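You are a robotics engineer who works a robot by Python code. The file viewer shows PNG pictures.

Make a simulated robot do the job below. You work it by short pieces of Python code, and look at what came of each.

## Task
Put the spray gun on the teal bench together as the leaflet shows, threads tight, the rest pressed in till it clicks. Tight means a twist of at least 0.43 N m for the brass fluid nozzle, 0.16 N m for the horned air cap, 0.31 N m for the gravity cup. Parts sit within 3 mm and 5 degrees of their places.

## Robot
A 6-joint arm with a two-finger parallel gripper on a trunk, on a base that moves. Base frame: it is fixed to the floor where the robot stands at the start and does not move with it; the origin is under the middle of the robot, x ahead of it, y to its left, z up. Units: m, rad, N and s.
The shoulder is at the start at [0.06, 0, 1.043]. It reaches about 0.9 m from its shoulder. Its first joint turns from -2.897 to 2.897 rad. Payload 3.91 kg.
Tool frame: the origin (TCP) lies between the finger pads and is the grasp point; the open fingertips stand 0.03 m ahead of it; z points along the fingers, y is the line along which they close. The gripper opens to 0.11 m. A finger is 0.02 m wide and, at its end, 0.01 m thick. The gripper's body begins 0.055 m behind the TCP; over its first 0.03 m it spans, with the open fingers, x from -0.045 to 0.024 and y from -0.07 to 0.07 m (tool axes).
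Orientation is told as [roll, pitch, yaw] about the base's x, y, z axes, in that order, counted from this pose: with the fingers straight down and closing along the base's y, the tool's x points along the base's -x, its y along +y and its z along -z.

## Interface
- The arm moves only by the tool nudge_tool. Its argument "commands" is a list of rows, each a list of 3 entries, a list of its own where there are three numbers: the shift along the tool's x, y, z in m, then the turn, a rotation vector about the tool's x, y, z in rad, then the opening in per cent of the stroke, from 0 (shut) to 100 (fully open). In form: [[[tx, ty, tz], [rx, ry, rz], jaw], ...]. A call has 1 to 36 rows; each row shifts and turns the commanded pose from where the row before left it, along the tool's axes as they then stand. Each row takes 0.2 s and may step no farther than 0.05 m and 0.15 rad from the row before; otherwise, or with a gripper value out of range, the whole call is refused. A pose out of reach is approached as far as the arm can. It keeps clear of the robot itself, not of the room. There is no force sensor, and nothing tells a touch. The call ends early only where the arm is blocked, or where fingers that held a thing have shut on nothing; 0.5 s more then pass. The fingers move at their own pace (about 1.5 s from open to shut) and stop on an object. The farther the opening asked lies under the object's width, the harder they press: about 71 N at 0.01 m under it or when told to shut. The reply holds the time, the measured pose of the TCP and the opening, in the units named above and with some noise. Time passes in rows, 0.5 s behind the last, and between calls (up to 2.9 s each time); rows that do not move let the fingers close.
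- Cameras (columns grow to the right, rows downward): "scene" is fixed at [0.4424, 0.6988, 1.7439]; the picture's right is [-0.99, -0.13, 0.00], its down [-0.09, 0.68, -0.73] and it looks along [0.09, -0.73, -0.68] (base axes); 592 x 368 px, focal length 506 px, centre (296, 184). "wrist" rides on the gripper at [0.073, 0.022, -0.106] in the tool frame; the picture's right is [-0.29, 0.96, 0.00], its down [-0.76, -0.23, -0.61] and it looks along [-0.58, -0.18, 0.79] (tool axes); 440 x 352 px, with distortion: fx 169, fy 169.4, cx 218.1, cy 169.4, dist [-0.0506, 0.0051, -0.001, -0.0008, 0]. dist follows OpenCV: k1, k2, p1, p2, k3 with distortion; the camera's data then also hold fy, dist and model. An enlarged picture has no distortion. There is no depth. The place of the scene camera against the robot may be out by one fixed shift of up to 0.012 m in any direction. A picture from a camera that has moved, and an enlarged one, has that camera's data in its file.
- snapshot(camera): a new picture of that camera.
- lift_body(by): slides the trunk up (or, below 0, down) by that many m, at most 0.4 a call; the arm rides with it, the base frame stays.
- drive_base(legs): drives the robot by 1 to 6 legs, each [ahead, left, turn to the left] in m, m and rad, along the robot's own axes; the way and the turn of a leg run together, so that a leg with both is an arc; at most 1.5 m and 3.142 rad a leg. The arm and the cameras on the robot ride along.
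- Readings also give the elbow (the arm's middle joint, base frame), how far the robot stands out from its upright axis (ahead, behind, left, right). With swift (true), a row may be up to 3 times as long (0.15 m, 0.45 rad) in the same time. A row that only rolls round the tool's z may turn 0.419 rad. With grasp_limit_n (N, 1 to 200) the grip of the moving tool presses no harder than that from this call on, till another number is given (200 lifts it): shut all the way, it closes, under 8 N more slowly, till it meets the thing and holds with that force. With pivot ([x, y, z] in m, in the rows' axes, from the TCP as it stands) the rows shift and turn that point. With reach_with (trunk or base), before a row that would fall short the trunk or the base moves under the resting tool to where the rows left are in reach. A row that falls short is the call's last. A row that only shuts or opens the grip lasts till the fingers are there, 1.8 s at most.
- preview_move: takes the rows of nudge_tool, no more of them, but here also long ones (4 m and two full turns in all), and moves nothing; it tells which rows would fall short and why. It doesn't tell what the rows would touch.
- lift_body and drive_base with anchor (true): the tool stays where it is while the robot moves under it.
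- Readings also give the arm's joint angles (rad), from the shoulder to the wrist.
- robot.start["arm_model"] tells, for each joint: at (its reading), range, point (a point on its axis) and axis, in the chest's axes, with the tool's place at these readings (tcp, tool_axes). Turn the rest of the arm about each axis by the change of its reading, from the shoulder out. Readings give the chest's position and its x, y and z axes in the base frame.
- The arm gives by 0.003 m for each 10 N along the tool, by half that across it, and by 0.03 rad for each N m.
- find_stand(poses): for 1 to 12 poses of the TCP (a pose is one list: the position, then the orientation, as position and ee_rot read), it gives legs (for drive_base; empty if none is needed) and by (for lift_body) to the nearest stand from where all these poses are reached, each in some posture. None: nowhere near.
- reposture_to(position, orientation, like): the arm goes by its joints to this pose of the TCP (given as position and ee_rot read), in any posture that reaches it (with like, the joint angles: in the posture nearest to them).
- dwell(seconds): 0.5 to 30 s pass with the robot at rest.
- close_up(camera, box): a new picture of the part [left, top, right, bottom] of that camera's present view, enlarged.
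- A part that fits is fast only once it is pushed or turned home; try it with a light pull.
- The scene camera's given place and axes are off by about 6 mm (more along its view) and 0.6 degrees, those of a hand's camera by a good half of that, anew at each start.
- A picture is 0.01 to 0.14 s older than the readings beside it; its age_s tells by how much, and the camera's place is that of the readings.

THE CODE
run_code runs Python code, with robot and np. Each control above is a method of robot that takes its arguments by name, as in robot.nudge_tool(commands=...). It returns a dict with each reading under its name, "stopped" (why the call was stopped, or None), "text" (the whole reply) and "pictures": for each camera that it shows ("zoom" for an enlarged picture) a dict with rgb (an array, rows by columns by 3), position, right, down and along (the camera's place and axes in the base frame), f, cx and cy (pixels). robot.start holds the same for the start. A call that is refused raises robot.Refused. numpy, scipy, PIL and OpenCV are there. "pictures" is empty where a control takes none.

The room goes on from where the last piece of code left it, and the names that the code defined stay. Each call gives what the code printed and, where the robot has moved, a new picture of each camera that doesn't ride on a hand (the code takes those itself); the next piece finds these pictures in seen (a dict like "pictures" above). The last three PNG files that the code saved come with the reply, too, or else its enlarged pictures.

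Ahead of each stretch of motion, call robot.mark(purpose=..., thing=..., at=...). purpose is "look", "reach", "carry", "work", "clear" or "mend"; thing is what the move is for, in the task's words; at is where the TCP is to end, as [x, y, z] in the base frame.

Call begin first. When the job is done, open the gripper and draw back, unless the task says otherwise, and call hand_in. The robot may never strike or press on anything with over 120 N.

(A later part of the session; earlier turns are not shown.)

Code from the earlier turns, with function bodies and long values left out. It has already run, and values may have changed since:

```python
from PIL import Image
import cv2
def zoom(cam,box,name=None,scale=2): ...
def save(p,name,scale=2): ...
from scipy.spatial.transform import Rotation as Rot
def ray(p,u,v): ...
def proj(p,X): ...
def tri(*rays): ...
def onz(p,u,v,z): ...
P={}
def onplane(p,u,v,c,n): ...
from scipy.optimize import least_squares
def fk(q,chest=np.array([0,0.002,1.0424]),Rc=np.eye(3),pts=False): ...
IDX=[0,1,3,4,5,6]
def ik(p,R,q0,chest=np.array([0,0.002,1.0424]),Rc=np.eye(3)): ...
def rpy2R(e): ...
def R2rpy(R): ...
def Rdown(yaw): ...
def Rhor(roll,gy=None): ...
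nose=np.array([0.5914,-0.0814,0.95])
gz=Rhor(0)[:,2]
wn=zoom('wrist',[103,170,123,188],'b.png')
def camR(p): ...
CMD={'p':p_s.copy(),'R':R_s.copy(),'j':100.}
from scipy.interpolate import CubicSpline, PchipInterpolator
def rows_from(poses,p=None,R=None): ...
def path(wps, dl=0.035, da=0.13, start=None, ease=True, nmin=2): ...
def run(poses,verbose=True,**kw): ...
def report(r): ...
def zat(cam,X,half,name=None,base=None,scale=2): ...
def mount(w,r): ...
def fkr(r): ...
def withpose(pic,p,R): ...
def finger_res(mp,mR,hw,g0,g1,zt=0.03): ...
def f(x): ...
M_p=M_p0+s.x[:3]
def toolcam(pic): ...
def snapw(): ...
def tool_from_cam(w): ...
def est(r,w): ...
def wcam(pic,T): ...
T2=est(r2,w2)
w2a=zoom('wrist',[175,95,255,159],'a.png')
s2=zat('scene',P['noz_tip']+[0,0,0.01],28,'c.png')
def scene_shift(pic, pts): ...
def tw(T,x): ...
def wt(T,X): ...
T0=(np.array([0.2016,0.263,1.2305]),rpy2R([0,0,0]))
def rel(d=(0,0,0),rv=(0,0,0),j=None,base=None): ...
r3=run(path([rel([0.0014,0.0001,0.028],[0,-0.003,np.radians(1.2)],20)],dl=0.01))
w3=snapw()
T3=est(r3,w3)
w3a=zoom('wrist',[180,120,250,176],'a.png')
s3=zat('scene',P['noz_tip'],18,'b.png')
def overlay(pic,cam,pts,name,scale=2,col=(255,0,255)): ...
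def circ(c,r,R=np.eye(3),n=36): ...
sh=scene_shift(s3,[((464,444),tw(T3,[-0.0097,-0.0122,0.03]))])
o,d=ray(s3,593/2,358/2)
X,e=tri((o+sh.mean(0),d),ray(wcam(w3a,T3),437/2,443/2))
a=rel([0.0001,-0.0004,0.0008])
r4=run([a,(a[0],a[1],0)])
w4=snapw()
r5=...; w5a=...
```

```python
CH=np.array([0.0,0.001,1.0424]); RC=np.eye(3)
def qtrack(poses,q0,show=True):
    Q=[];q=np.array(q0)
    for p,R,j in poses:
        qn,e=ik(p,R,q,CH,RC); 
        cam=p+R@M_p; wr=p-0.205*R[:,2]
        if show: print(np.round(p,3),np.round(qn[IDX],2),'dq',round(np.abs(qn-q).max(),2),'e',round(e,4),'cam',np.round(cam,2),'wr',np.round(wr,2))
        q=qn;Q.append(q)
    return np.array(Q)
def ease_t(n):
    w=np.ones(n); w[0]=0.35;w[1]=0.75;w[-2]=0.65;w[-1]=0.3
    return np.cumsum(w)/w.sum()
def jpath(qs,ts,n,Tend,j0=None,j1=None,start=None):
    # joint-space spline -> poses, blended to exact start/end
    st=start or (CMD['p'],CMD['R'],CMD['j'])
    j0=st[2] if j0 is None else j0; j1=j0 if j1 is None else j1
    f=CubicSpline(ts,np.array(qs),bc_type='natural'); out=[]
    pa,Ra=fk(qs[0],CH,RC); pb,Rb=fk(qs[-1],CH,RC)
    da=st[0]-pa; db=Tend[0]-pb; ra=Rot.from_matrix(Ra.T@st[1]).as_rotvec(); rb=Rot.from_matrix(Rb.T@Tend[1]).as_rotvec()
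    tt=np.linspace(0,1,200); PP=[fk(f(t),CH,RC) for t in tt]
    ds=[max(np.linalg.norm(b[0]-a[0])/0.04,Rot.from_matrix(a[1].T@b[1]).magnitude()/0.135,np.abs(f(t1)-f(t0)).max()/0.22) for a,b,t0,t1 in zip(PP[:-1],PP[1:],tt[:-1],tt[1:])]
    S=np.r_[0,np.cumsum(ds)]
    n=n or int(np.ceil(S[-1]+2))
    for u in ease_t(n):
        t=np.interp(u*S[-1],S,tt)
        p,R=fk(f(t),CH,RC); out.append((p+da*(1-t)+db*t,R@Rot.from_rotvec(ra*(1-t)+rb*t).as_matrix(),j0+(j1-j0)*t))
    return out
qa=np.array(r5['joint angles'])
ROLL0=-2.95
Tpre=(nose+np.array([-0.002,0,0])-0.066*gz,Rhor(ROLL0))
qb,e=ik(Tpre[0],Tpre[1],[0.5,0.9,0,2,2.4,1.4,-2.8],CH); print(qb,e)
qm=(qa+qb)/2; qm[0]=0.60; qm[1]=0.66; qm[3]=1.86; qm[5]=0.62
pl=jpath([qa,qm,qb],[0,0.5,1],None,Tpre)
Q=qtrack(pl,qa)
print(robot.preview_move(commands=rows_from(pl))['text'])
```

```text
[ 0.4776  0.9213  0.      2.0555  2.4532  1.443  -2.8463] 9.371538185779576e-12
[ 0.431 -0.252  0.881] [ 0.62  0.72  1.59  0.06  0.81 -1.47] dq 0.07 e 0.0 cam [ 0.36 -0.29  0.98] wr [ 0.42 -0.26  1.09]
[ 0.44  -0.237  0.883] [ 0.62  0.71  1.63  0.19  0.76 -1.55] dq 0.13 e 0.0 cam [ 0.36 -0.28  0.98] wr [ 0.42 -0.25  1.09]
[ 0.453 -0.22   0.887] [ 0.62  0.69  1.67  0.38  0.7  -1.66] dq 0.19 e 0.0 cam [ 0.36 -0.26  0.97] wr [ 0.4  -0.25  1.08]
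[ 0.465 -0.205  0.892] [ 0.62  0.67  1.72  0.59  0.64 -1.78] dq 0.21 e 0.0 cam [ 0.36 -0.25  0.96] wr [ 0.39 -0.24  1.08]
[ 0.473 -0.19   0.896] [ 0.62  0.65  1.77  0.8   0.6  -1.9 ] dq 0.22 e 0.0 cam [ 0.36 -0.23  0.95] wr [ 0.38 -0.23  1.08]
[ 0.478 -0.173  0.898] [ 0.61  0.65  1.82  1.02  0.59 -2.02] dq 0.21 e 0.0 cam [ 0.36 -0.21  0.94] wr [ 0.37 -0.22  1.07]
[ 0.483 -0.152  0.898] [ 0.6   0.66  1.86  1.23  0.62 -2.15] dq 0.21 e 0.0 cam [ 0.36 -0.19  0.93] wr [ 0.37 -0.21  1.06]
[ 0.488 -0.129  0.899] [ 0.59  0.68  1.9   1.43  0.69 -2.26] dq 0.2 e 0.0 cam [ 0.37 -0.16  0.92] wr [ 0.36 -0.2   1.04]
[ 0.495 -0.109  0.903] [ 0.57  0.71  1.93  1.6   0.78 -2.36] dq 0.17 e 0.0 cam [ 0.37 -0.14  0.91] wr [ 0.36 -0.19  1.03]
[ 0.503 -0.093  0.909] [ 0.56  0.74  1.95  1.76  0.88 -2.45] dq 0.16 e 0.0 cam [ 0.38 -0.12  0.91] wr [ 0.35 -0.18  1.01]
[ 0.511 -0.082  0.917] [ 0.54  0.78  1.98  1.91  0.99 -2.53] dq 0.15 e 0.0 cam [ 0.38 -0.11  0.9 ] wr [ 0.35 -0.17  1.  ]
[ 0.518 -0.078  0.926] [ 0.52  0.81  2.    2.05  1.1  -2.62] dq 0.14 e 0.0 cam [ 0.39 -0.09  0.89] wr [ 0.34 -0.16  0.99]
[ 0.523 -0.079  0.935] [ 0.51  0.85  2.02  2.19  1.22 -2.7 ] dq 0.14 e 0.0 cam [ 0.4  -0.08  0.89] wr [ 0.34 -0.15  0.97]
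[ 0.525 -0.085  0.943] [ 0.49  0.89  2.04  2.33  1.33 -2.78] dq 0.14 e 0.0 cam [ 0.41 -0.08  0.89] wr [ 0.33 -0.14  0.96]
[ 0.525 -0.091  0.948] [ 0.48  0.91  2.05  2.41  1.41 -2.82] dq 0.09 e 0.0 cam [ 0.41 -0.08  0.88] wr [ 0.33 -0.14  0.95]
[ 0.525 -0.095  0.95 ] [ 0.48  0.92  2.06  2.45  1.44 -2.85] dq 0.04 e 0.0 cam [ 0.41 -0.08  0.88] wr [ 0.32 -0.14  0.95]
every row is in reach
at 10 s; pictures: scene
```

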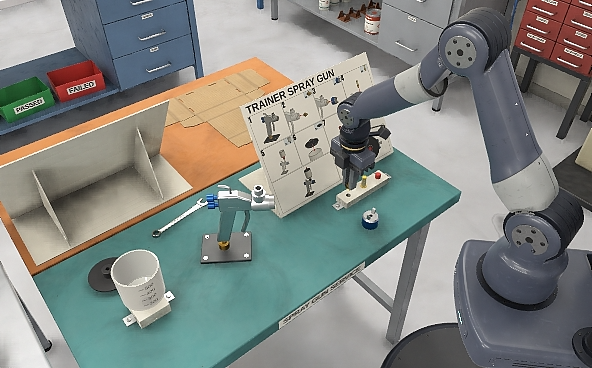

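```python
r6=run(pl)
w6=snapw(); T6=est(r6,w6)
save(w6,'a.png')
w6a=zoom('wrist',[165,90,270,174],'b.png')
w6b=zat('wrist',nose,29,None,w6)
s6=zat('scene',nose-0.012*gz+[0,0,0.01],24,'c.png')
```

```text
t 13.7 pos [ 0.5233 -0.0964  0.9511] gap 0.0114 err(tool) mm [-1.3244 -1.0511 -1.7684] rot [ 0.0034  0.0023 -0.0038] q [0.482, 0.918, 0.0, 2.058, 2.45, 1.44, -2.847]
   read [-1.4713 -1.616   1.1   ] [ 0.0034  0.0023 -0.0038]
   fk [-0.1686 -2.4094  0.1135] [ 0.0021  0.003  -0.0015]
   cam [-1.1251 -1.4862  0.1322] [ 0.0018  0.0032 -0.0019]
at 14 s; pictures: scene, a.png, b.png, c.png
```

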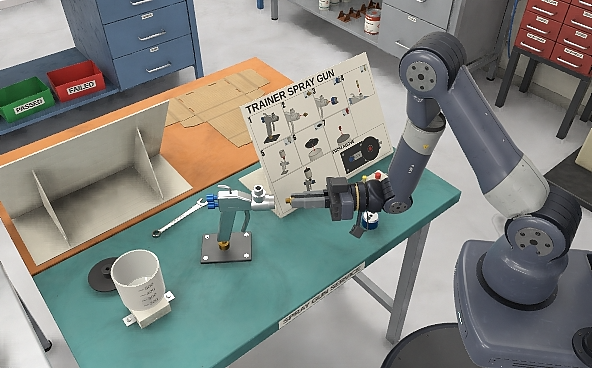

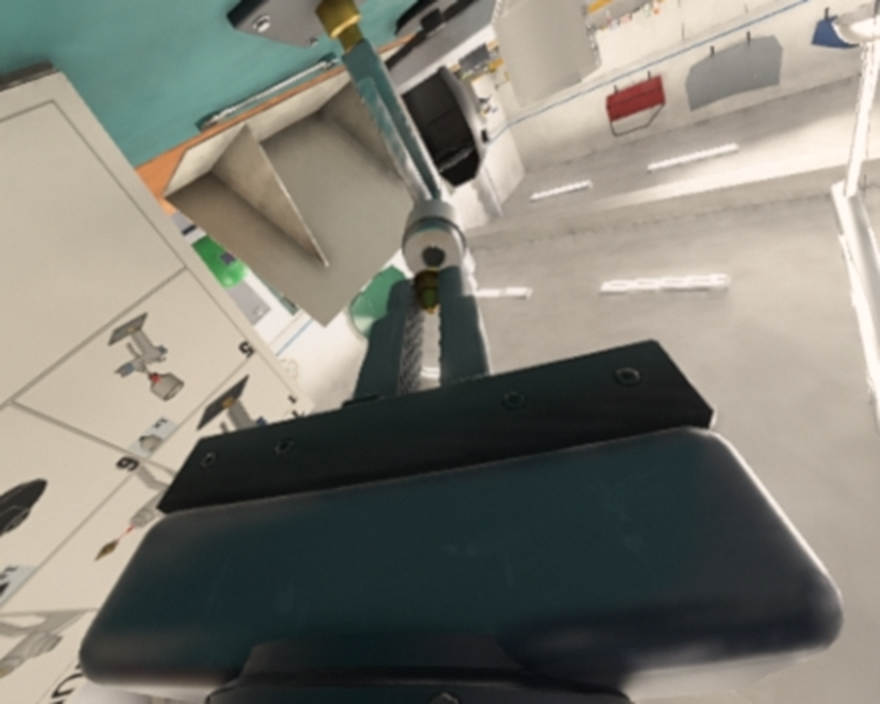

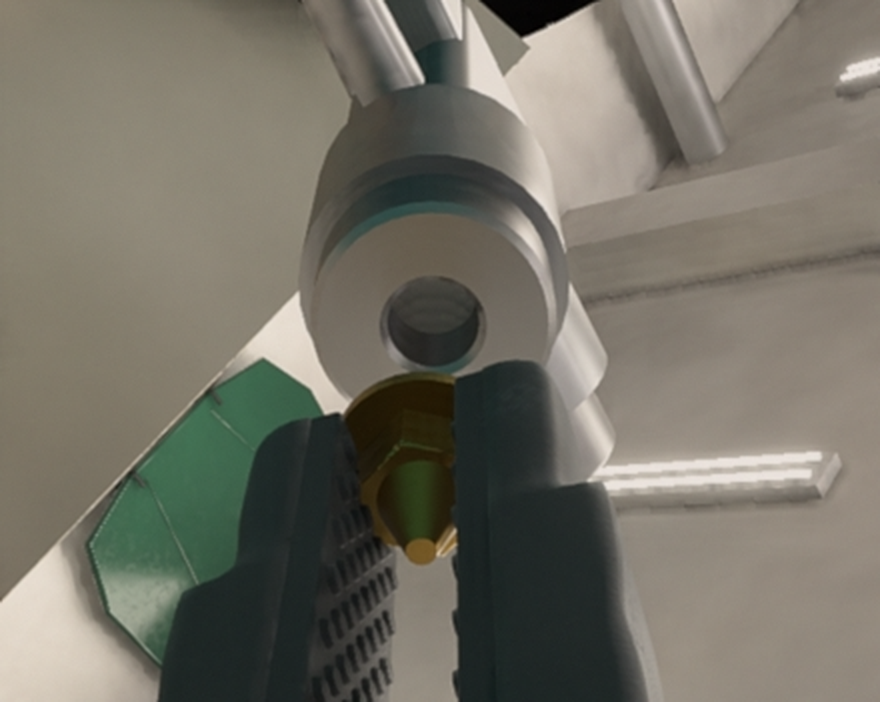

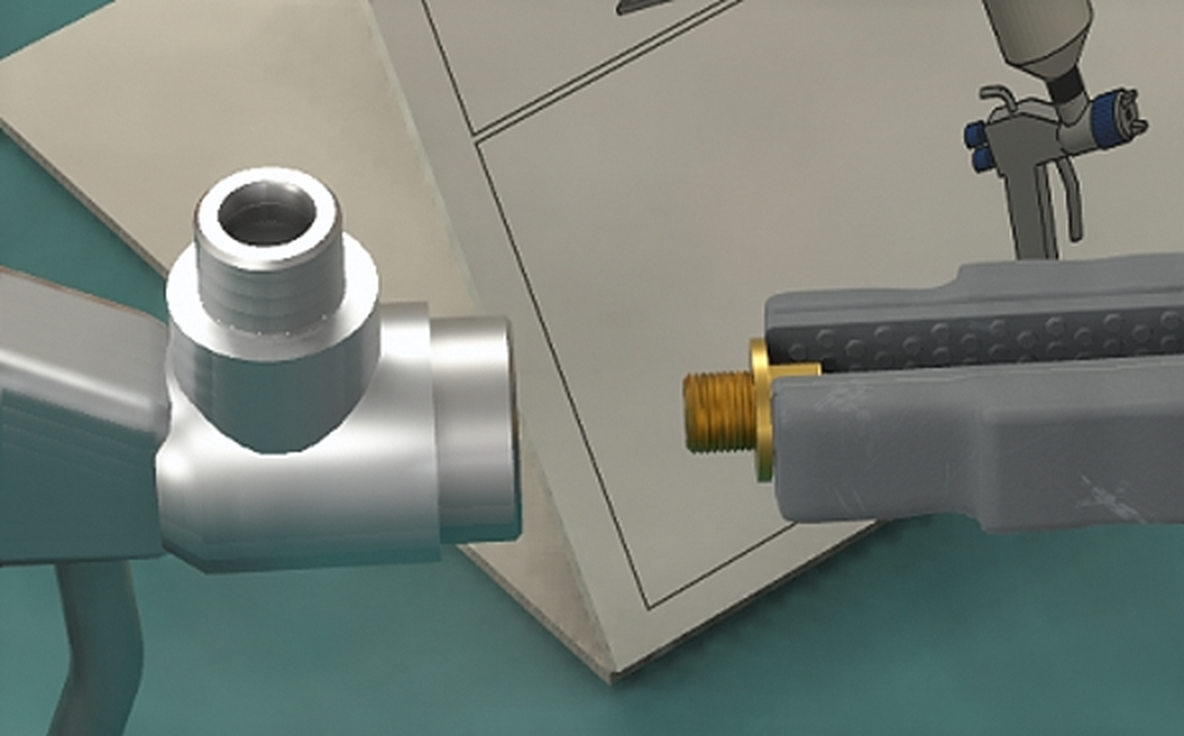

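```python
from scipy.ndimage import map_coordinates, gaussian_filter
def edge_pts(pic,uv,nrm,rng=5,minmag=4):
    # uv in native px (edge-origin); search along normals for strongest colour gradient
    im=gaussian_filter(pic['rgb'].astype(float),(0.6,0.6,0)); ts=np.arange(-rng,rng+.01,0.2); out=[]
    for p_,n_ in zip(uv,nrm):
        t_=np.array([-n_[1],n_[0]]); g=0
        for k in(-1,0,1):
            xy=p_[None]+ts[:,None]*n_[None]+k*t_[None]-0.5
            g=g+np.gradient(np.stack([map_coordinates(im[...,c],[xy[:,1],xy[:,0]],order=3,mode='nearest',prefilter=False) for c in range(3)],1),0.2,axis=0)
        g=np.linalg.norm(g,axis=1)/3; i=np.argmax(g)
        out.append(p_+ts[i]*n_ if g[i]>minmag and 0<i<len(ts)-1 else [np.nan,np.nan])
    return np.array(out)
def vedge(pic,us,v,rng=5):
    e=edge_pts(pic,np.array([[u/2,v/2] for u in us]),np.array([[0,1.]]*len(us)),rng)*2; return e
def hedge(pic,u,vs,rng=5):
    e=edge_pts(pic,np.array([[u/2,v/2] for v in vs]),np.array([[1.,0]]*len(vs)),rng)*2; return e
def ell(pic,c,a,b,rng=4,arc=(0,360),n=48,ang=0):
    th=np.radians(np.linspace(arc[0],arc[1],n,endpoint=False)); ca,sa=np.cos(np.radians(ang)),np.sin(np.radians(ang)); M=np.array([[ca,sa],[-sa,ca]])
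    uv=np.array(c)/2+np.stack([a*np.cos(th),b*np.sin(th)],1)@M/2; nr=np.stack([np.cos(th)/a,np.sin(th)/b],1)@M; nr/=np.linalg.norm(nr,axis=1)[:,None]
    e=edge_pts(pic,uv,nr,rng); return e[~np.isnan(e[:,0])]
def circfit(cam,e,c0,n):
    # back-project edge points to the plane (c0,n) and fit a circle robustly
    X=np.array([onplane(cam,u,v,np.array(c0),np.array(n)) for u,v in e]); n=np.array(n,float)
    a=np.cross(n,[0.3,0.5,0.81]);a/=np.linalg.norm(a);b=np.cross(n,a); m=X.mean(0); xy=np.stack([(X-m)@a,(X-m)@b],1)
    s=least_squares(lambda x:np.linalg.norm(xy-x[:2],axis=1)-x[2],[0,0,np.linalg.norm(xy,axis=1).mean()],loss='cauchy',f_scale=0.0001,x_scale=0.001,gtol=1e-14)
    return m+s.x[0]*a+s.x[1]*b,s.x[2],np.median(np.abs(s.fun))
nt=vedge(s6,range(440,500,6),317);nb=vedge(s6,range(450,510,6),541);print(np.nanmean(nt,0),np.nanmean(nb,0),np.polyfit(nt[:,0],nt[:,1],1),np.polyfit(nb[:,0],nb[:,1],1))
st=vedge(s6,range(692,745,2),373);sb=vedge(s6,range(695,748,2),451);print(np.nanmean(st,0),np.nanmean(sb,0))
ft=vedge(s6,range(753,763,2),338);fb=vedge(s6,range(759,769,2),481);print(np.nanmean(ft,0),np.nanmean(fb,0))
cn=(np.nanmean(nt,0)+np.nanmean(nb,0))/2; cs=(np.nanmean(st,0)+np.nanmean(sb,0))/2
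# nozzle in the tool frame (wrist cam): tip & flange
o,d=ray(toolcam(w5a),443.5/2,450/2); print('tip ray',[ (o+d*(z-o[2])/d[2])*1000 for z in(0.012,0.013,0.014)])
e=ell(w6a,(433,324),53,49,3); 
for z in (0.066,0.068): print('hole',[x*1000 for x in circfit(toolcam(w6a),e,[0,0,z],[0,0,1])])
sh=scene_shift(s6,[((767,328),tw(T6,[-0.0097,-0.0062,0.03])),((774,379),tw(T6,[-0.0097,0.0062,0.03]))]); print(sh*1000)
S6=withpose(s6,s6['position']+sh.mean(0),camR(s6))
vd=ray(s6,cs[0]/2,cs[1]/2)[1]; pn=vd-T6[1][:,2]*(vd@T6[1][:,2]); pn/=np.linalg.norm(pn)
for nm,uv in [('stub mid',cs),('stub end',(686,412.5)),('flange',(np.nanmean(ft,0)+np.nanmean(fb,0))/2),('flange face',(754,409.5)),('nose mid',cn),('nose face',(516,428))]:
    print(nm,uv,wt(T6,onplane(S6,uv[0]/2,uv[1]/2,T6[0],pn))*1000)
print('view dir in tool',T6[1].T@vd)
```

```text
Traceback (most recent call last):
  File "code21", line 28, in <module>
    nt=vedge(s6,range(440,500,6),317);nb=vedge(s6,range(450,510,6),541);print(np.nanmean(nt,0),np.nanmean(nb,0),np.polyfit(nt[:,0],nt[:,1],1),np.polyfit(nb[:,0],nb[:,1],1))
                                                                                                                ~~~~~~~~~~^^^^^^^^^^^^^^^^^^^
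numpy.linalg.LinAlgError: SVD did not converge in Linear Least Squares
at 14 s; pictures: none, as the robot has not moved
```

```python
def ok(e): return e[~np.isnan(e[:,0])]
nt=ok(vedge(s6,range(440,500,6),317,3));nb=ok(vedge(s6,range(450,510,6),541,3));print(nt[:,1],nb[:,1])
st=vedge(s6,range(692,745,2),373,3);sb=vedge(s6,range(695,748,2),451,3);print(np.nanmean(st,0),np.nanmean(sb,0))
ft=vedge(s6,range(753,763,2),338,3);fb=vedge(s6,range(759,769,2),481,3);print(np.nanmean(ft,0),np.nanmean(fb,0))
cn=(np.nanmedian(nt,0)+np.nanmedian(nb,0))/2; cs=(np.nanmean(st,0)+np.nanmean(sb,0))/2
o,d=ray(toolcam(w5a),443.5/2,450/2); print('tip ray',[ (o+d*(z-o[2])/d[2])*1000 for z in(0.012,0.013,0.014)])
e=ell(w6a,(433,324),53,49,3); 
for z in (0.066,0.068): print('hole',[x*1000 for x in circfit(toolcam(w6a),e,[0,0,z],[0,0,1])])
sh=scene_shift(s6,[((767,328),tw(T6,[-0.0097,-0.0062,0.03])),((774,379),tw(T6,[-0.0097,0.0062,0.03]))]); print(sh*1000)
S6=withpose(s6,s6['position']+sh.mean(0),camR(s6))
vd=ray(s6,cs[0]/2,cs[1]/2)[1]; pn=vd-T6[1][:,2]*(vd@T6[1][:,2]); pn/=np.linalg.norm(pn)
for nm,uv in [('stub mid',cs),('stub end',(686,412.5)),('flange',(np.nanmean(ft,0)+np.nanmean(fb,0))/2),('flange face',(754,409.5)),('nose mid',cn),('nose face',(516,428))]:
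    print(nm,uv,wt(T6,onplane(S6,uv[0]/2,uv[1]/2,T6[0],pn))*1000)
print('view dir in tool',T6[1].T@vd)
save(w6b,'a.png')
s6b=zat('scene',nose-0.022*gz,13,'b.png')
```

```text
[317.8 317.4 317.  317.  316.6 316.2 316.2 316.2 315.8 315.8] [544.2 543.8 544.2 543.4 543.  542.2 542.2 541.8 541.8 541.8]
[718.     372.8963] [721.     451.4593]
[757. 338.] [763.  482.2]
tip ray [array([ 1.2666,  0.1563, 12.    ]), array([ 0.6546, -0.0497, 13.    ]), array([ 0.0426, -0.2557, 14.    ])]
hole [array([ 0.8208,  1.0105, 66.    ]), np.float64(6.968105114580897), np.float64(0.021090985582237)]
hole [array([-0.0216,  0.7388, 68.    ]), np.float64(7.049653678086701), np.float64(0.021333148339522205)]
[[-1.8917 -0.432   0.1628]
 [-1.6272 -0.7593  0.5285]]
stub mid [719.5    412.1778] [ 0.0165  0.0112 37.6053]
stub end (686, 412.5) [-0.1637 -0.1109 42.4582]
flange [760.  410.1] [ 0.0323  0.0219 31.7225]
flange face (754, 409.5) [-0.0788 -0.0534 32.5871]
nose mid [472.  429.5] [ 0.4733  0.3206 73.5228]
nose face (516, 428) [ 0.5811  0.3937 67.1583]
view dir in tool [ 0.5605 -0.8274 -0.0338]
at 14 s; pictures: a.png, b.png
```

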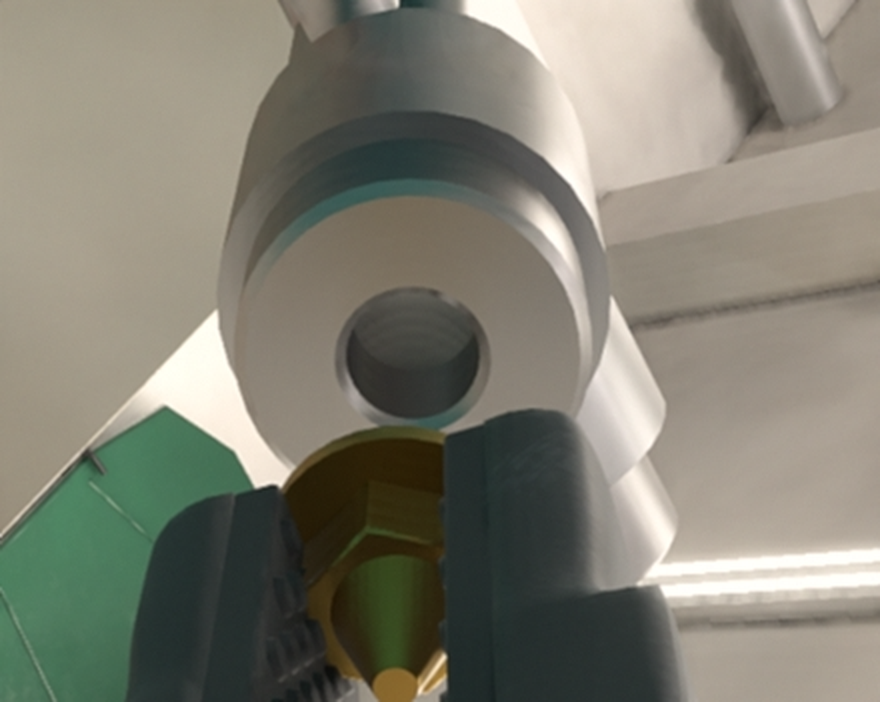

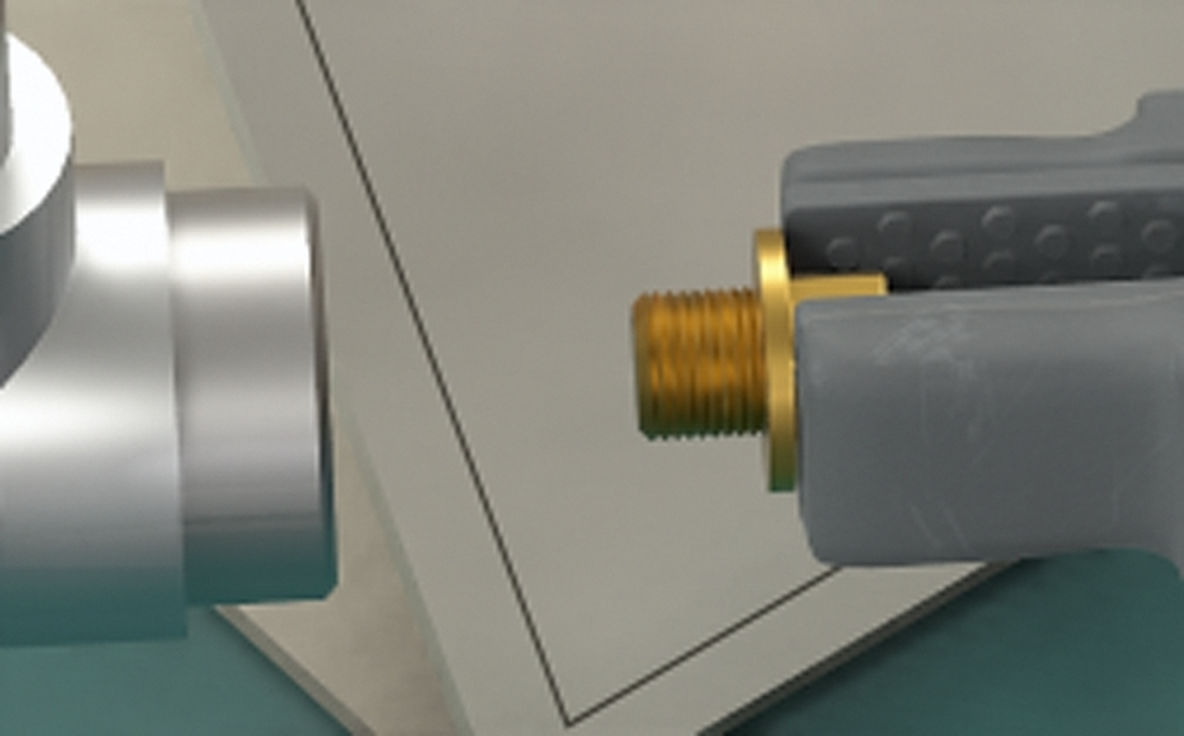

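```python
w6c=zoom('wrist',[110,0,200,72],'a.png')
NOSE=tw(T6,[0.0003,0.00085,0.0672]); print(NOSE)
cb=NOSE+0.119*gz
overlay(w6c,wcam(w6c,T6),np.r_[circ([cb[0],cb[1],0.808],0.013),circ([cb[0],cb[1],0.826],0.013),[[cb[0],cb[1],z] for z in np.linspace(0.8,0.9,21)]],'a.png')
overlay(w6b,wcam(w6b,T6),np.r_[circ(NOSE,0.007,T6[1]),circ(NOSE,0.015,T6[1]),circ(NOSE+0.0116*gz,0.0185,T6[1]),circ(NOSE+0.045*gz,0.0185,T6[1])],'b.png')
```

```text
[ 0.5895 -0.0822  0.9501]
at 14 s; pictures: a.png, b.png
```

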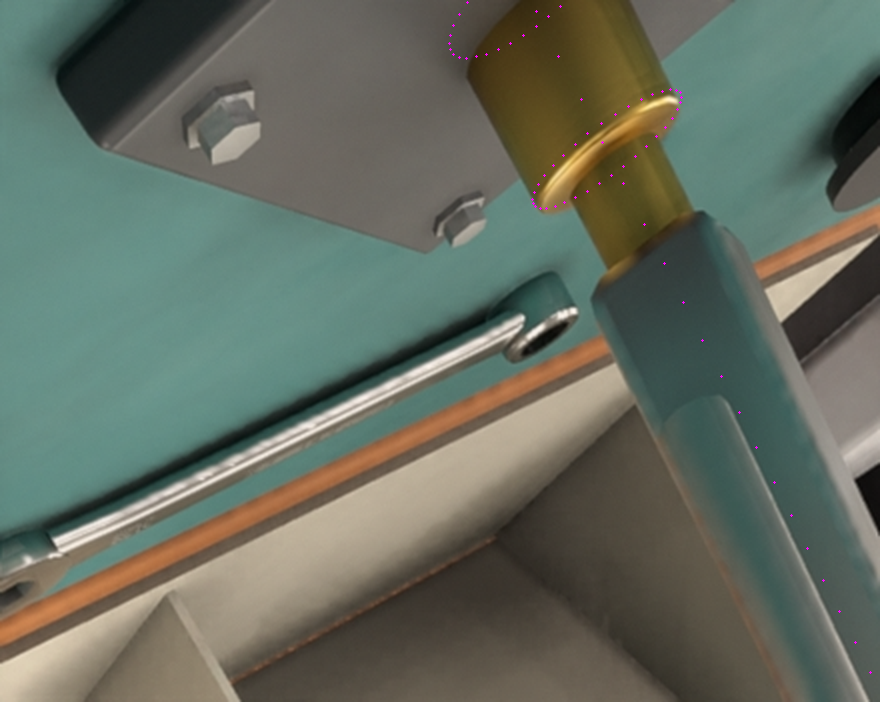

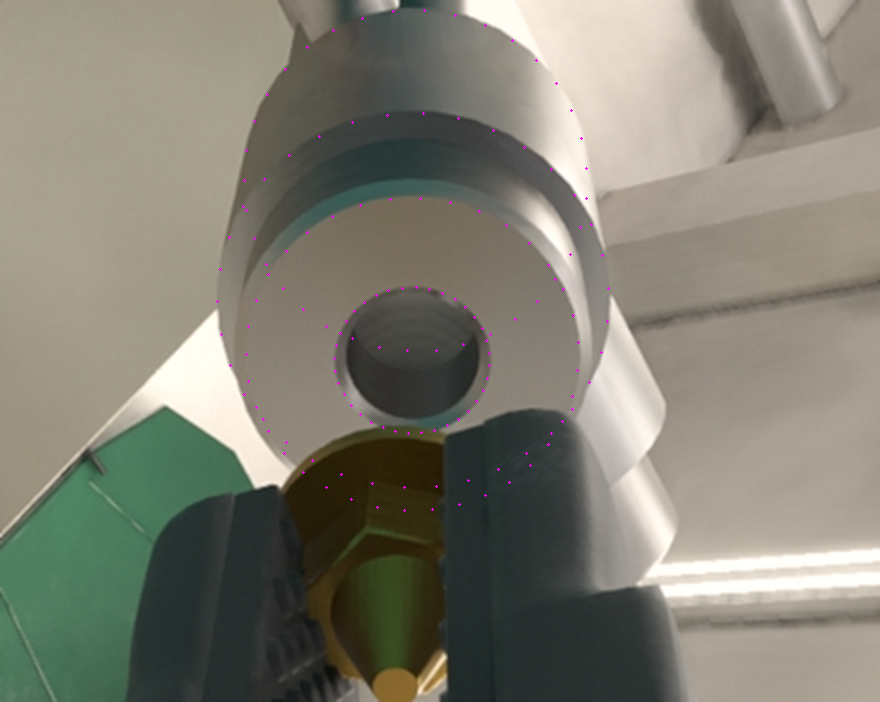

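```python
a=rel([0.0003,0.0008,0.0],[-0.002,-0.002,0])
pl=[rel([0,0,z],base=a) for z in (0.006,0.014,0.020,0.0235,0.026,0.028,0.030)]
r7=run(pl)
w7=snapw(); T7=est(r7,w7)
SB=[261,189,303,215]
def sgun(name='a.png'): return zoom('scene',SB,name)
s7=sgun('a.png')
w7a=zoom('wrist',[180,110,250,166],'b.png')
```

```text
t 15.2 pos [ 0.5535 -0.0896  0.9513] gap 0.0114 err(tool) mm [-1.6606 -1.3467 -0.8162] rot [ 0.0026  0.0065 -0.0008] q [0.422, 0.923, 0.0, 1.988, 2.505, 1.381, -2.815]
   read [-0.4674 -1.7711  1.3719] [ 0.0026  0.0065 -0.0008]
   fk [-0.557  -3.0149  1.0505] [ 0.0054  0.0053 -0.0004]
   cam [-1.2049 -1.9677 -0.6724] [ 0.0048  0.0073 -0.0035]
at 15 s; pictures: scene, a.png, b.png
```

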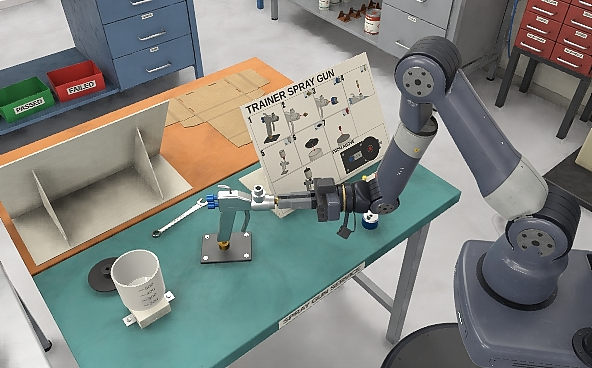

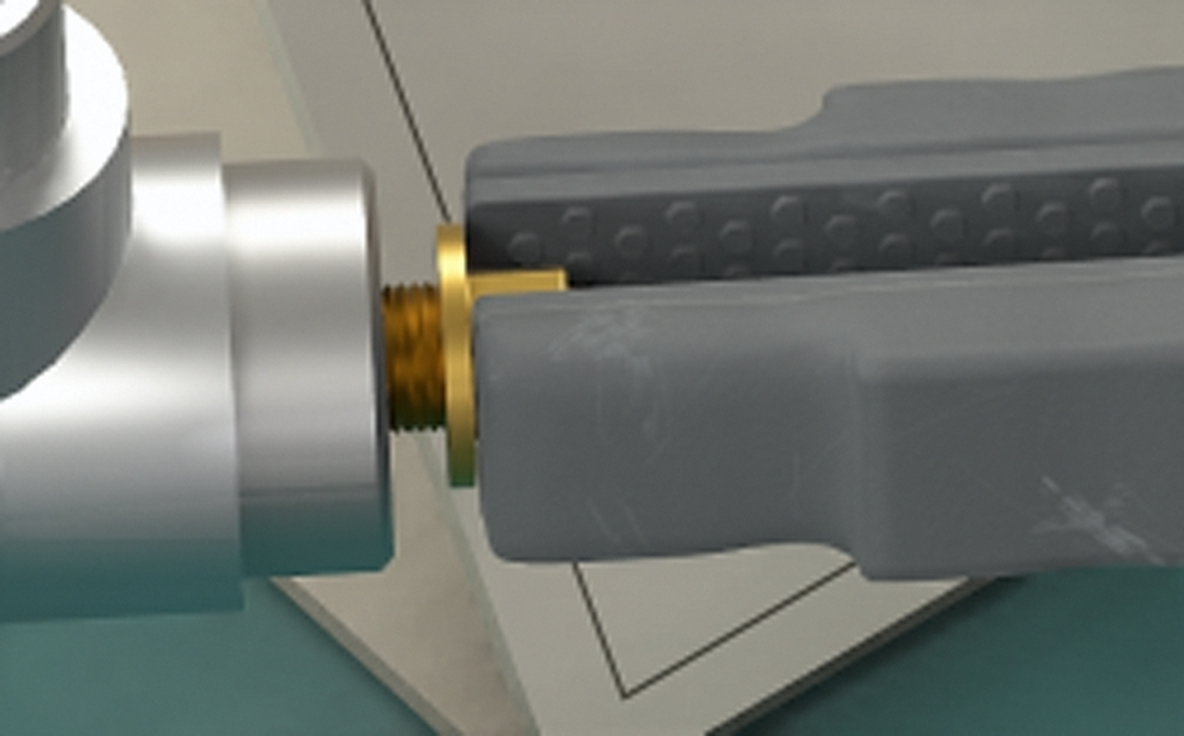

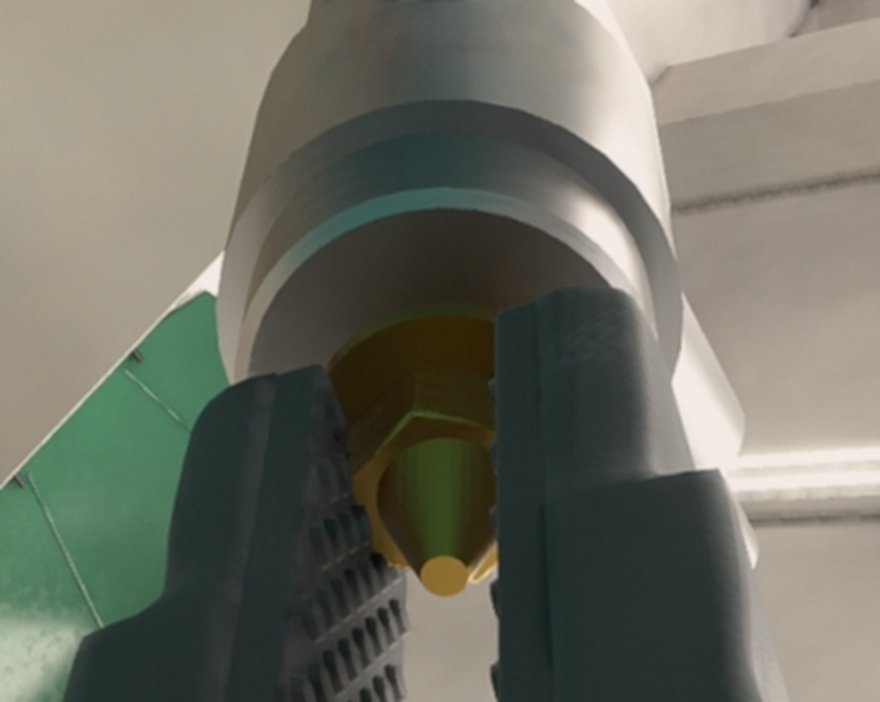

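```python
robot.mark(purpose='work',thing='brass fluid nozzle',at=(NOSE-0.0326*gz).tolist())
r8=run([rel([0,0,z]) for z in (0.0015,0.003,0.004)])
w8=snapw(); T8=est(r8,w8)
s8=sgun('a.png')
def flange_gap(pic):
    im=pic['rgb'].astype(float); out=[]
    for v in (121,125,129):
        y=(im[v,:,0]-im[v,:,2]); i=np.argmax(y[186:]>55)+186; out.append(i)
    return out
print(flange_gap(s7),flange_gap(s8))
```

```text
t 15.9 pos [ 0.5538 -0.0893  0.9504] gap 0.0114 err(tool) mm [-0.732  -1.2901 -4.4634] rot [ 0.0056  0.0061 -0.0008] q [0.417, 0.927, 0.0, 1.983, 2.508, 1.377, -2.813]
   read [-4.083  -2.2885  0.4625] [ 0.0056  0.0061 -0.0008]
   fk [-3.1576 -2.7475 -0.2887] [0.0044 0.0078 0.0015]
   cam [-3.086  -2.956   1.5267] [ 0.0046  0.0072 -0.0006]
[np.int64(218), np.int64(218), np.int64(219)] [np.int64(209), np.int64(209), np.int64(210)]
at 16 s; pictures: scene, a.png
```

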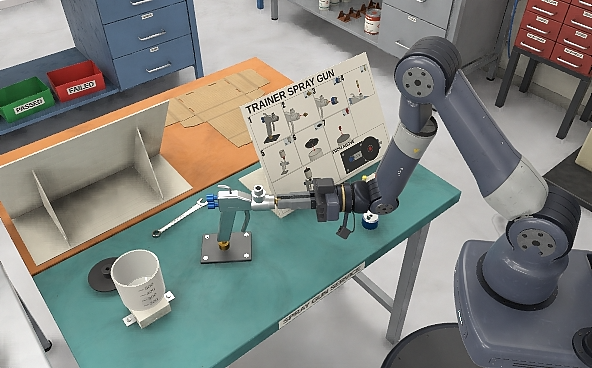

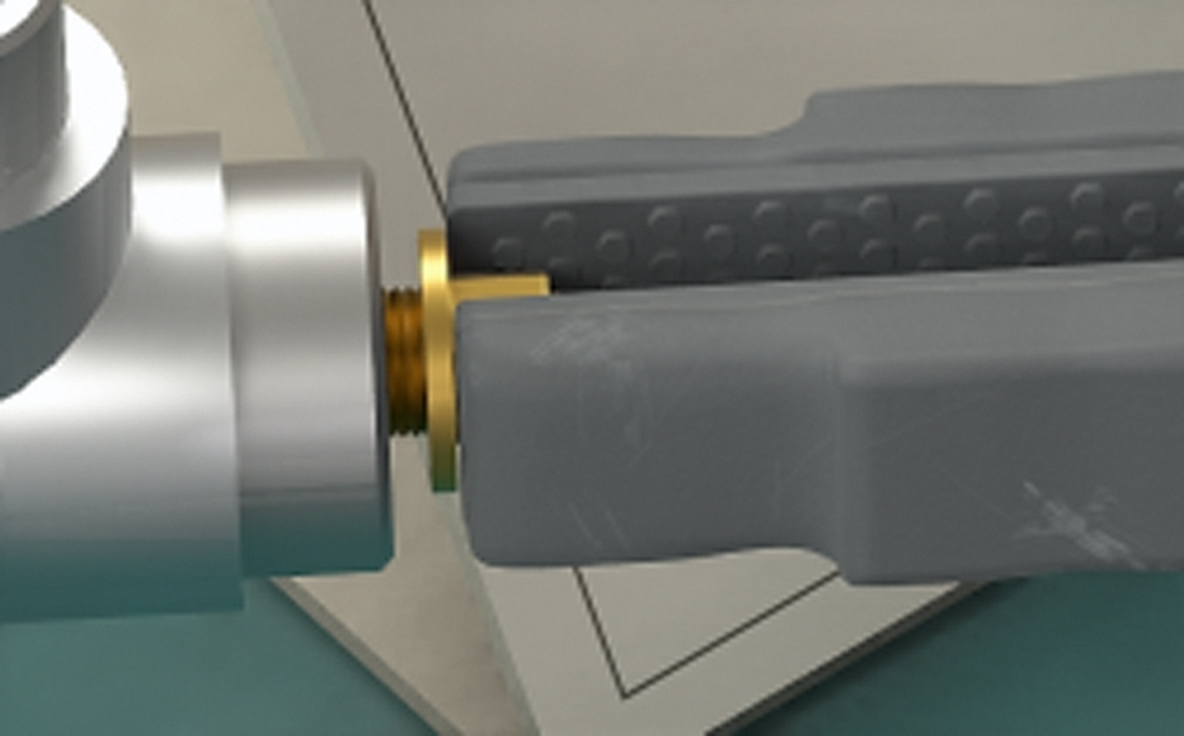

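```python
def roll(ang,step=0.4,j=None,base=None):
    n=int(np.ceil(abs(ang)/step)); return [rel(rv=[0,0,ang*(i+1)/n],j=j,base=base) for i in range(n)]
_rf=rows_from
def rows_from(poses,p=None,R=None):
    rows=_rf(poses,p,R)
    return [[[0.0 if abs(x)<1e-9 else x for x in a],[0.0 if abs(x)<1e-9 else x for x in b],c] for a,b,c in rows]
r9=run(roll(2.8,0.35))
w9=snapw(); T9=est(r9,w9)
s9=sgun('a.png'); print(flange_gap(s9))
w9a=zoom('wrist',[180,110,250,166],'b.png')
save(w9,'c.png')
w9b=zoom('wrist',[150,45,255,129])
```

```text
t 18.0 pos [ 0.5543 -0.0892  0.95  ] gap 0.0114 err(tool) mm [-0.1398  1.405  -3.9544] rot [-0.0037 -0.0043 -0.0048] q [0.417, 0.93, 0.0, 1.981, 2.508, 1.382, -0.019]
   read [-3.583  -2.1885  0.0625] [-0.0037 -0.0043 -0.0048]
   fk [-2.5407 -2.7469 -0.3014] [-0.0013 -0.0047 -0.0036]
   cam [-3.3915 -0.9834 -0.531 ] [-0.0036 -0.0052 -0.006 ]
[np.int64(207), np.int64(207), np.int64(207)]
at 18 s; pictures: scene, a.png, b.png, c.png
```

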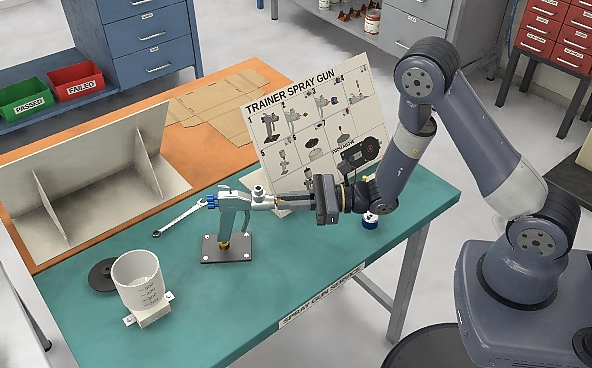

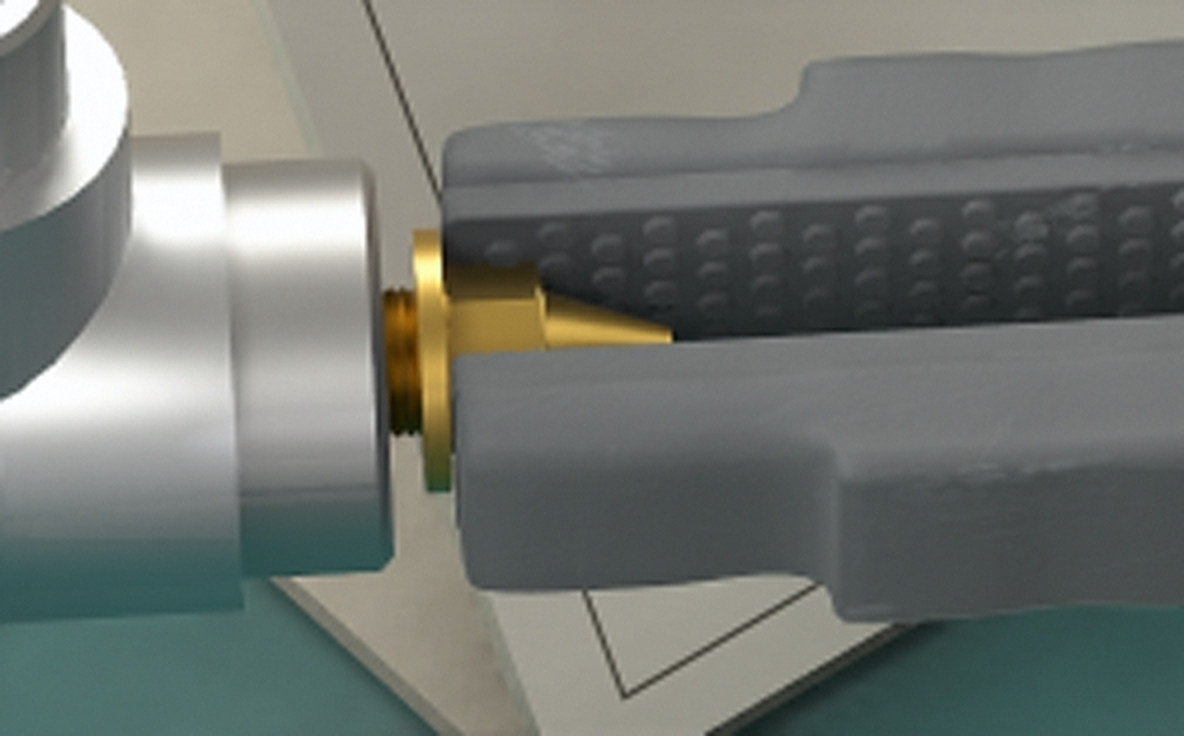

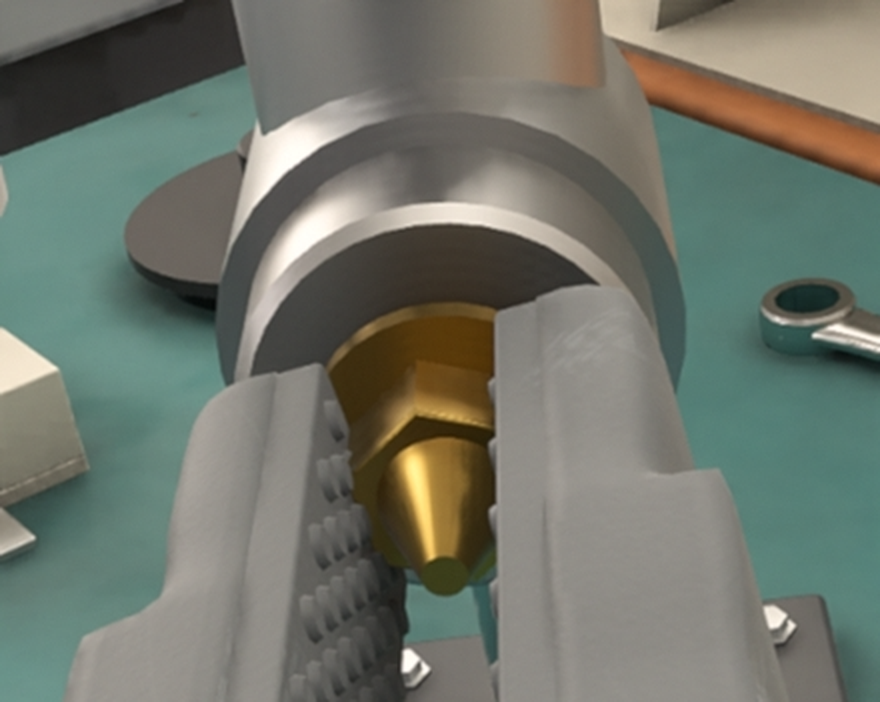

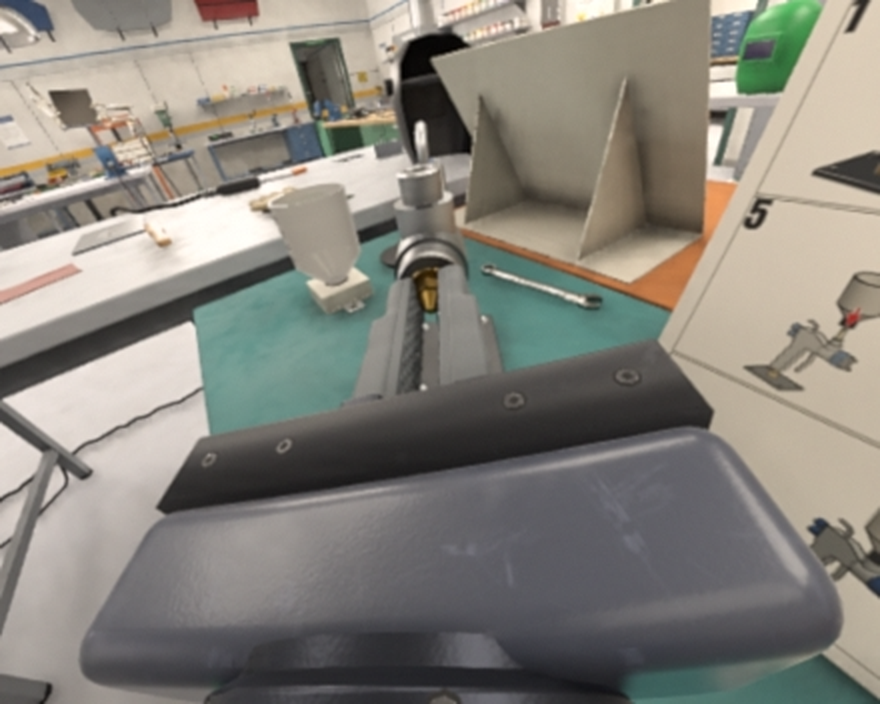

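```python
w9c=zoom('wrist',[120,85,215,161],'b.png')
def fgap(pic):
    im=pic['rgb'].astype(float); y=(im[119:131,:,0]-im[119:131,:,2]).mean(0); thr=(y[184:225].max()+15)/2
    i=np.argmax(y[184:]>thr)+184; x=i-1+(thr-y[i-1])/(y[i]-y[i-1]); return round((x-188.3)*0.1586,2)
r10=run(roll(2.96,0.38))
w10=snapw(); T10=est(r10,w10)
s10=sgun('a.png'); print([fgap(s) for s in (s7,s8,s9,s10)])
print(r10['text'])
```

```text
t 20.1 pos [ 0.5548 -0.089   0.9512] gap 0.0114 err(tool) mm [-0.7727 -1.6584 -3.4213] rot [ 0.0035  0.005  -0.0022] q [0.415, 0.929, 0.0, 1.981, 2.513, 1.381, 2.943]
   read [-3.083  -1.9885  1.2625] [ 0.0035  0.005  -0.0022]
   fk [-2.1576 -2.8836 -0.0022] [ 0.0035  0.0054 -0.0014]
   cam [-1.7039 -0.8123  0.9681] [ 0.002   0.0054 -0.0034]
[np.float64(4.75), np.float64(3.32), np.float64(2.86), np.float64(2.43)]
t: 20.1
position: [0.5548, -0.089, 0.9512]
ee_rot: [-1.567, -1.237, 1.768]
finger_gap: 0.0114
joint angles: [0.415, 0.929, 0.0, 1.981, 2.513, 1.381, 2.943]
elbow: [0.3089, -0.1103, 1.2853]
joints allow a turn about the tool's z of: [0.0, -5.934]
trunk travel left (down, up): [-0.483, 0.107]
robot x, y, heading: [-0.0051, -0.002, -0.001]
stands out: [0.589, 0.296, 0.296, 0.296]
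chest position: [0.0006, -0.0004, 1.0425]
chest axes: [[1.0, 0.0, -0.0005], [0.0, 1.0, 0.0002], [0.0005, -0.0002, 1.0]]
at 20 s; pictures: scene, b.png, a.png
```

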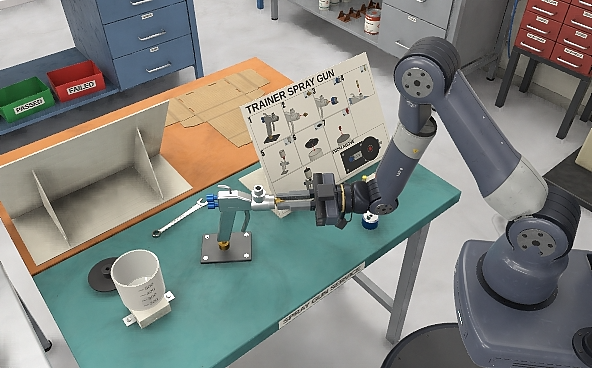

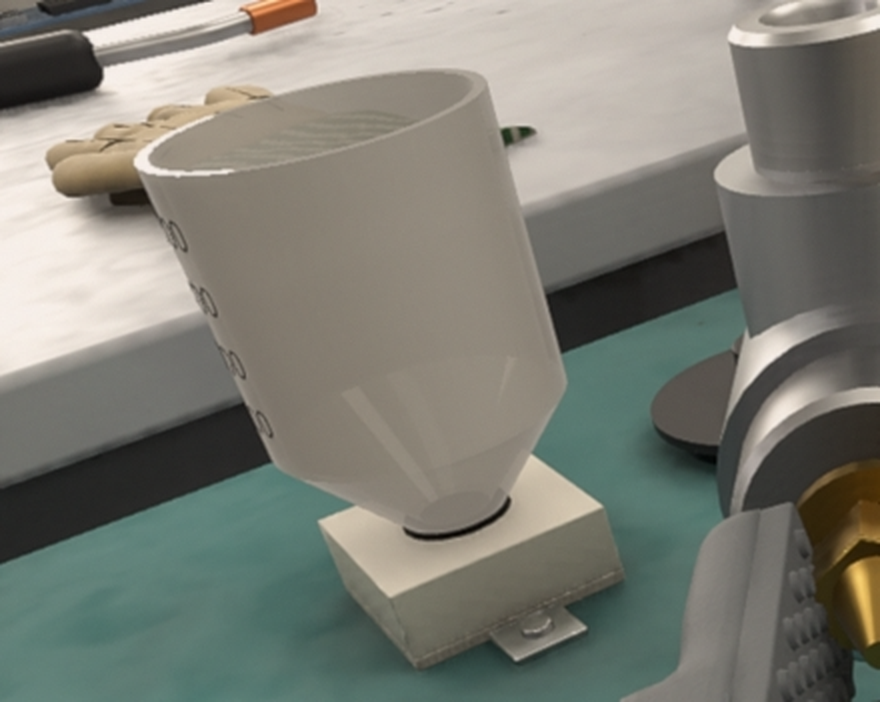

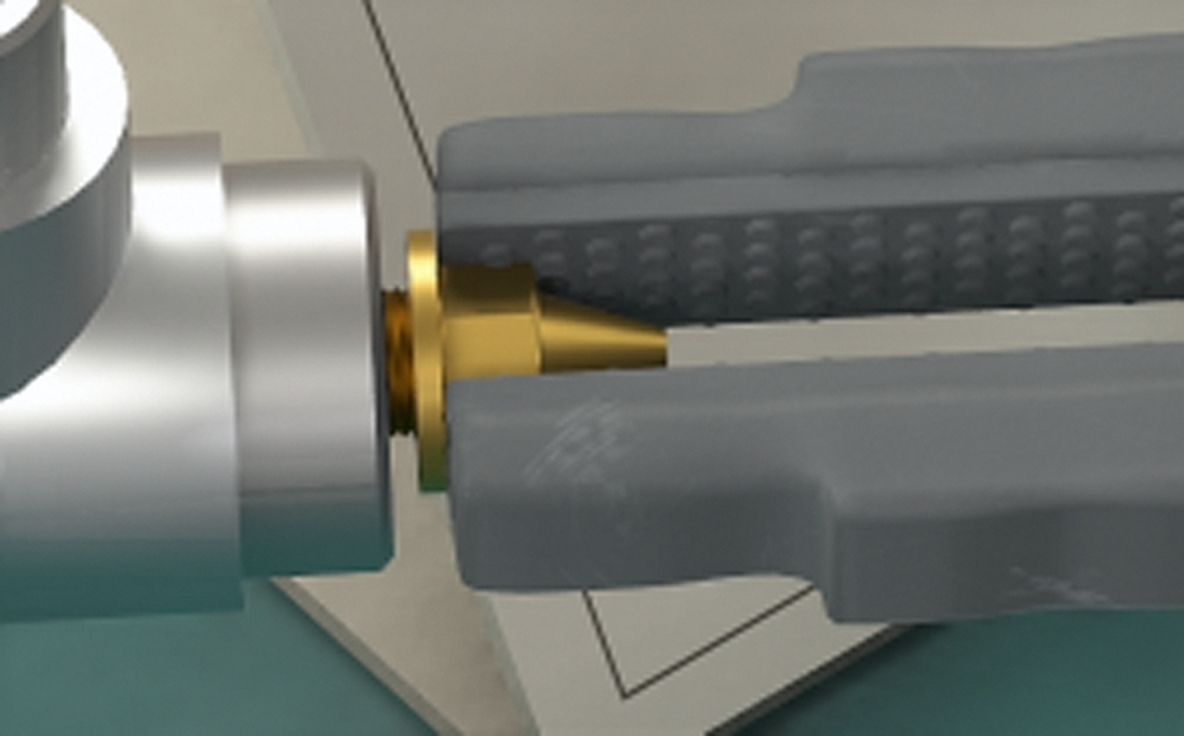

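```python
def chain(*steps):
    # each step: function(base)->list of poses
    b=(CMD['p'],CMD['R'],CMD['j']); out=[]
    for s in steps:
        l=s(b); out+=l; b=l[-1]
    return out
def S_rel(d=(0,0,0),rv=(0,0,0),j=None): return lambda b:[rel(d,rv,j,base=b)]
def S_roll(a,step=0.41): return lambda b:roll(a,step,base=b)
def S_jaw(j): return lambda b:[(b[0],b[1],j)]
A5=np.radians(300)
r11=run(chain(S_rel([0,0,-0.0016]),S_jaw(21),S_roll(-A5)))
s11=sgun('a.png'); w11a=zoom('wrist',[180,110,250,166],'b.png'); print(fgap(s11))
```

```text
t 23.7 pos [ 0.5564 -0.089   0.9505] gap 0.0236 err(tool) mm [-1.506  -0.8684 -0.2567] rot [-0.0007 -0.0008 -0.0078] q [0.417, 0.932, 0.0, 1.977, 2.505, 1.386, -2.295]
2.43
at 24 s; pictures: scene, a.png, b.png
```

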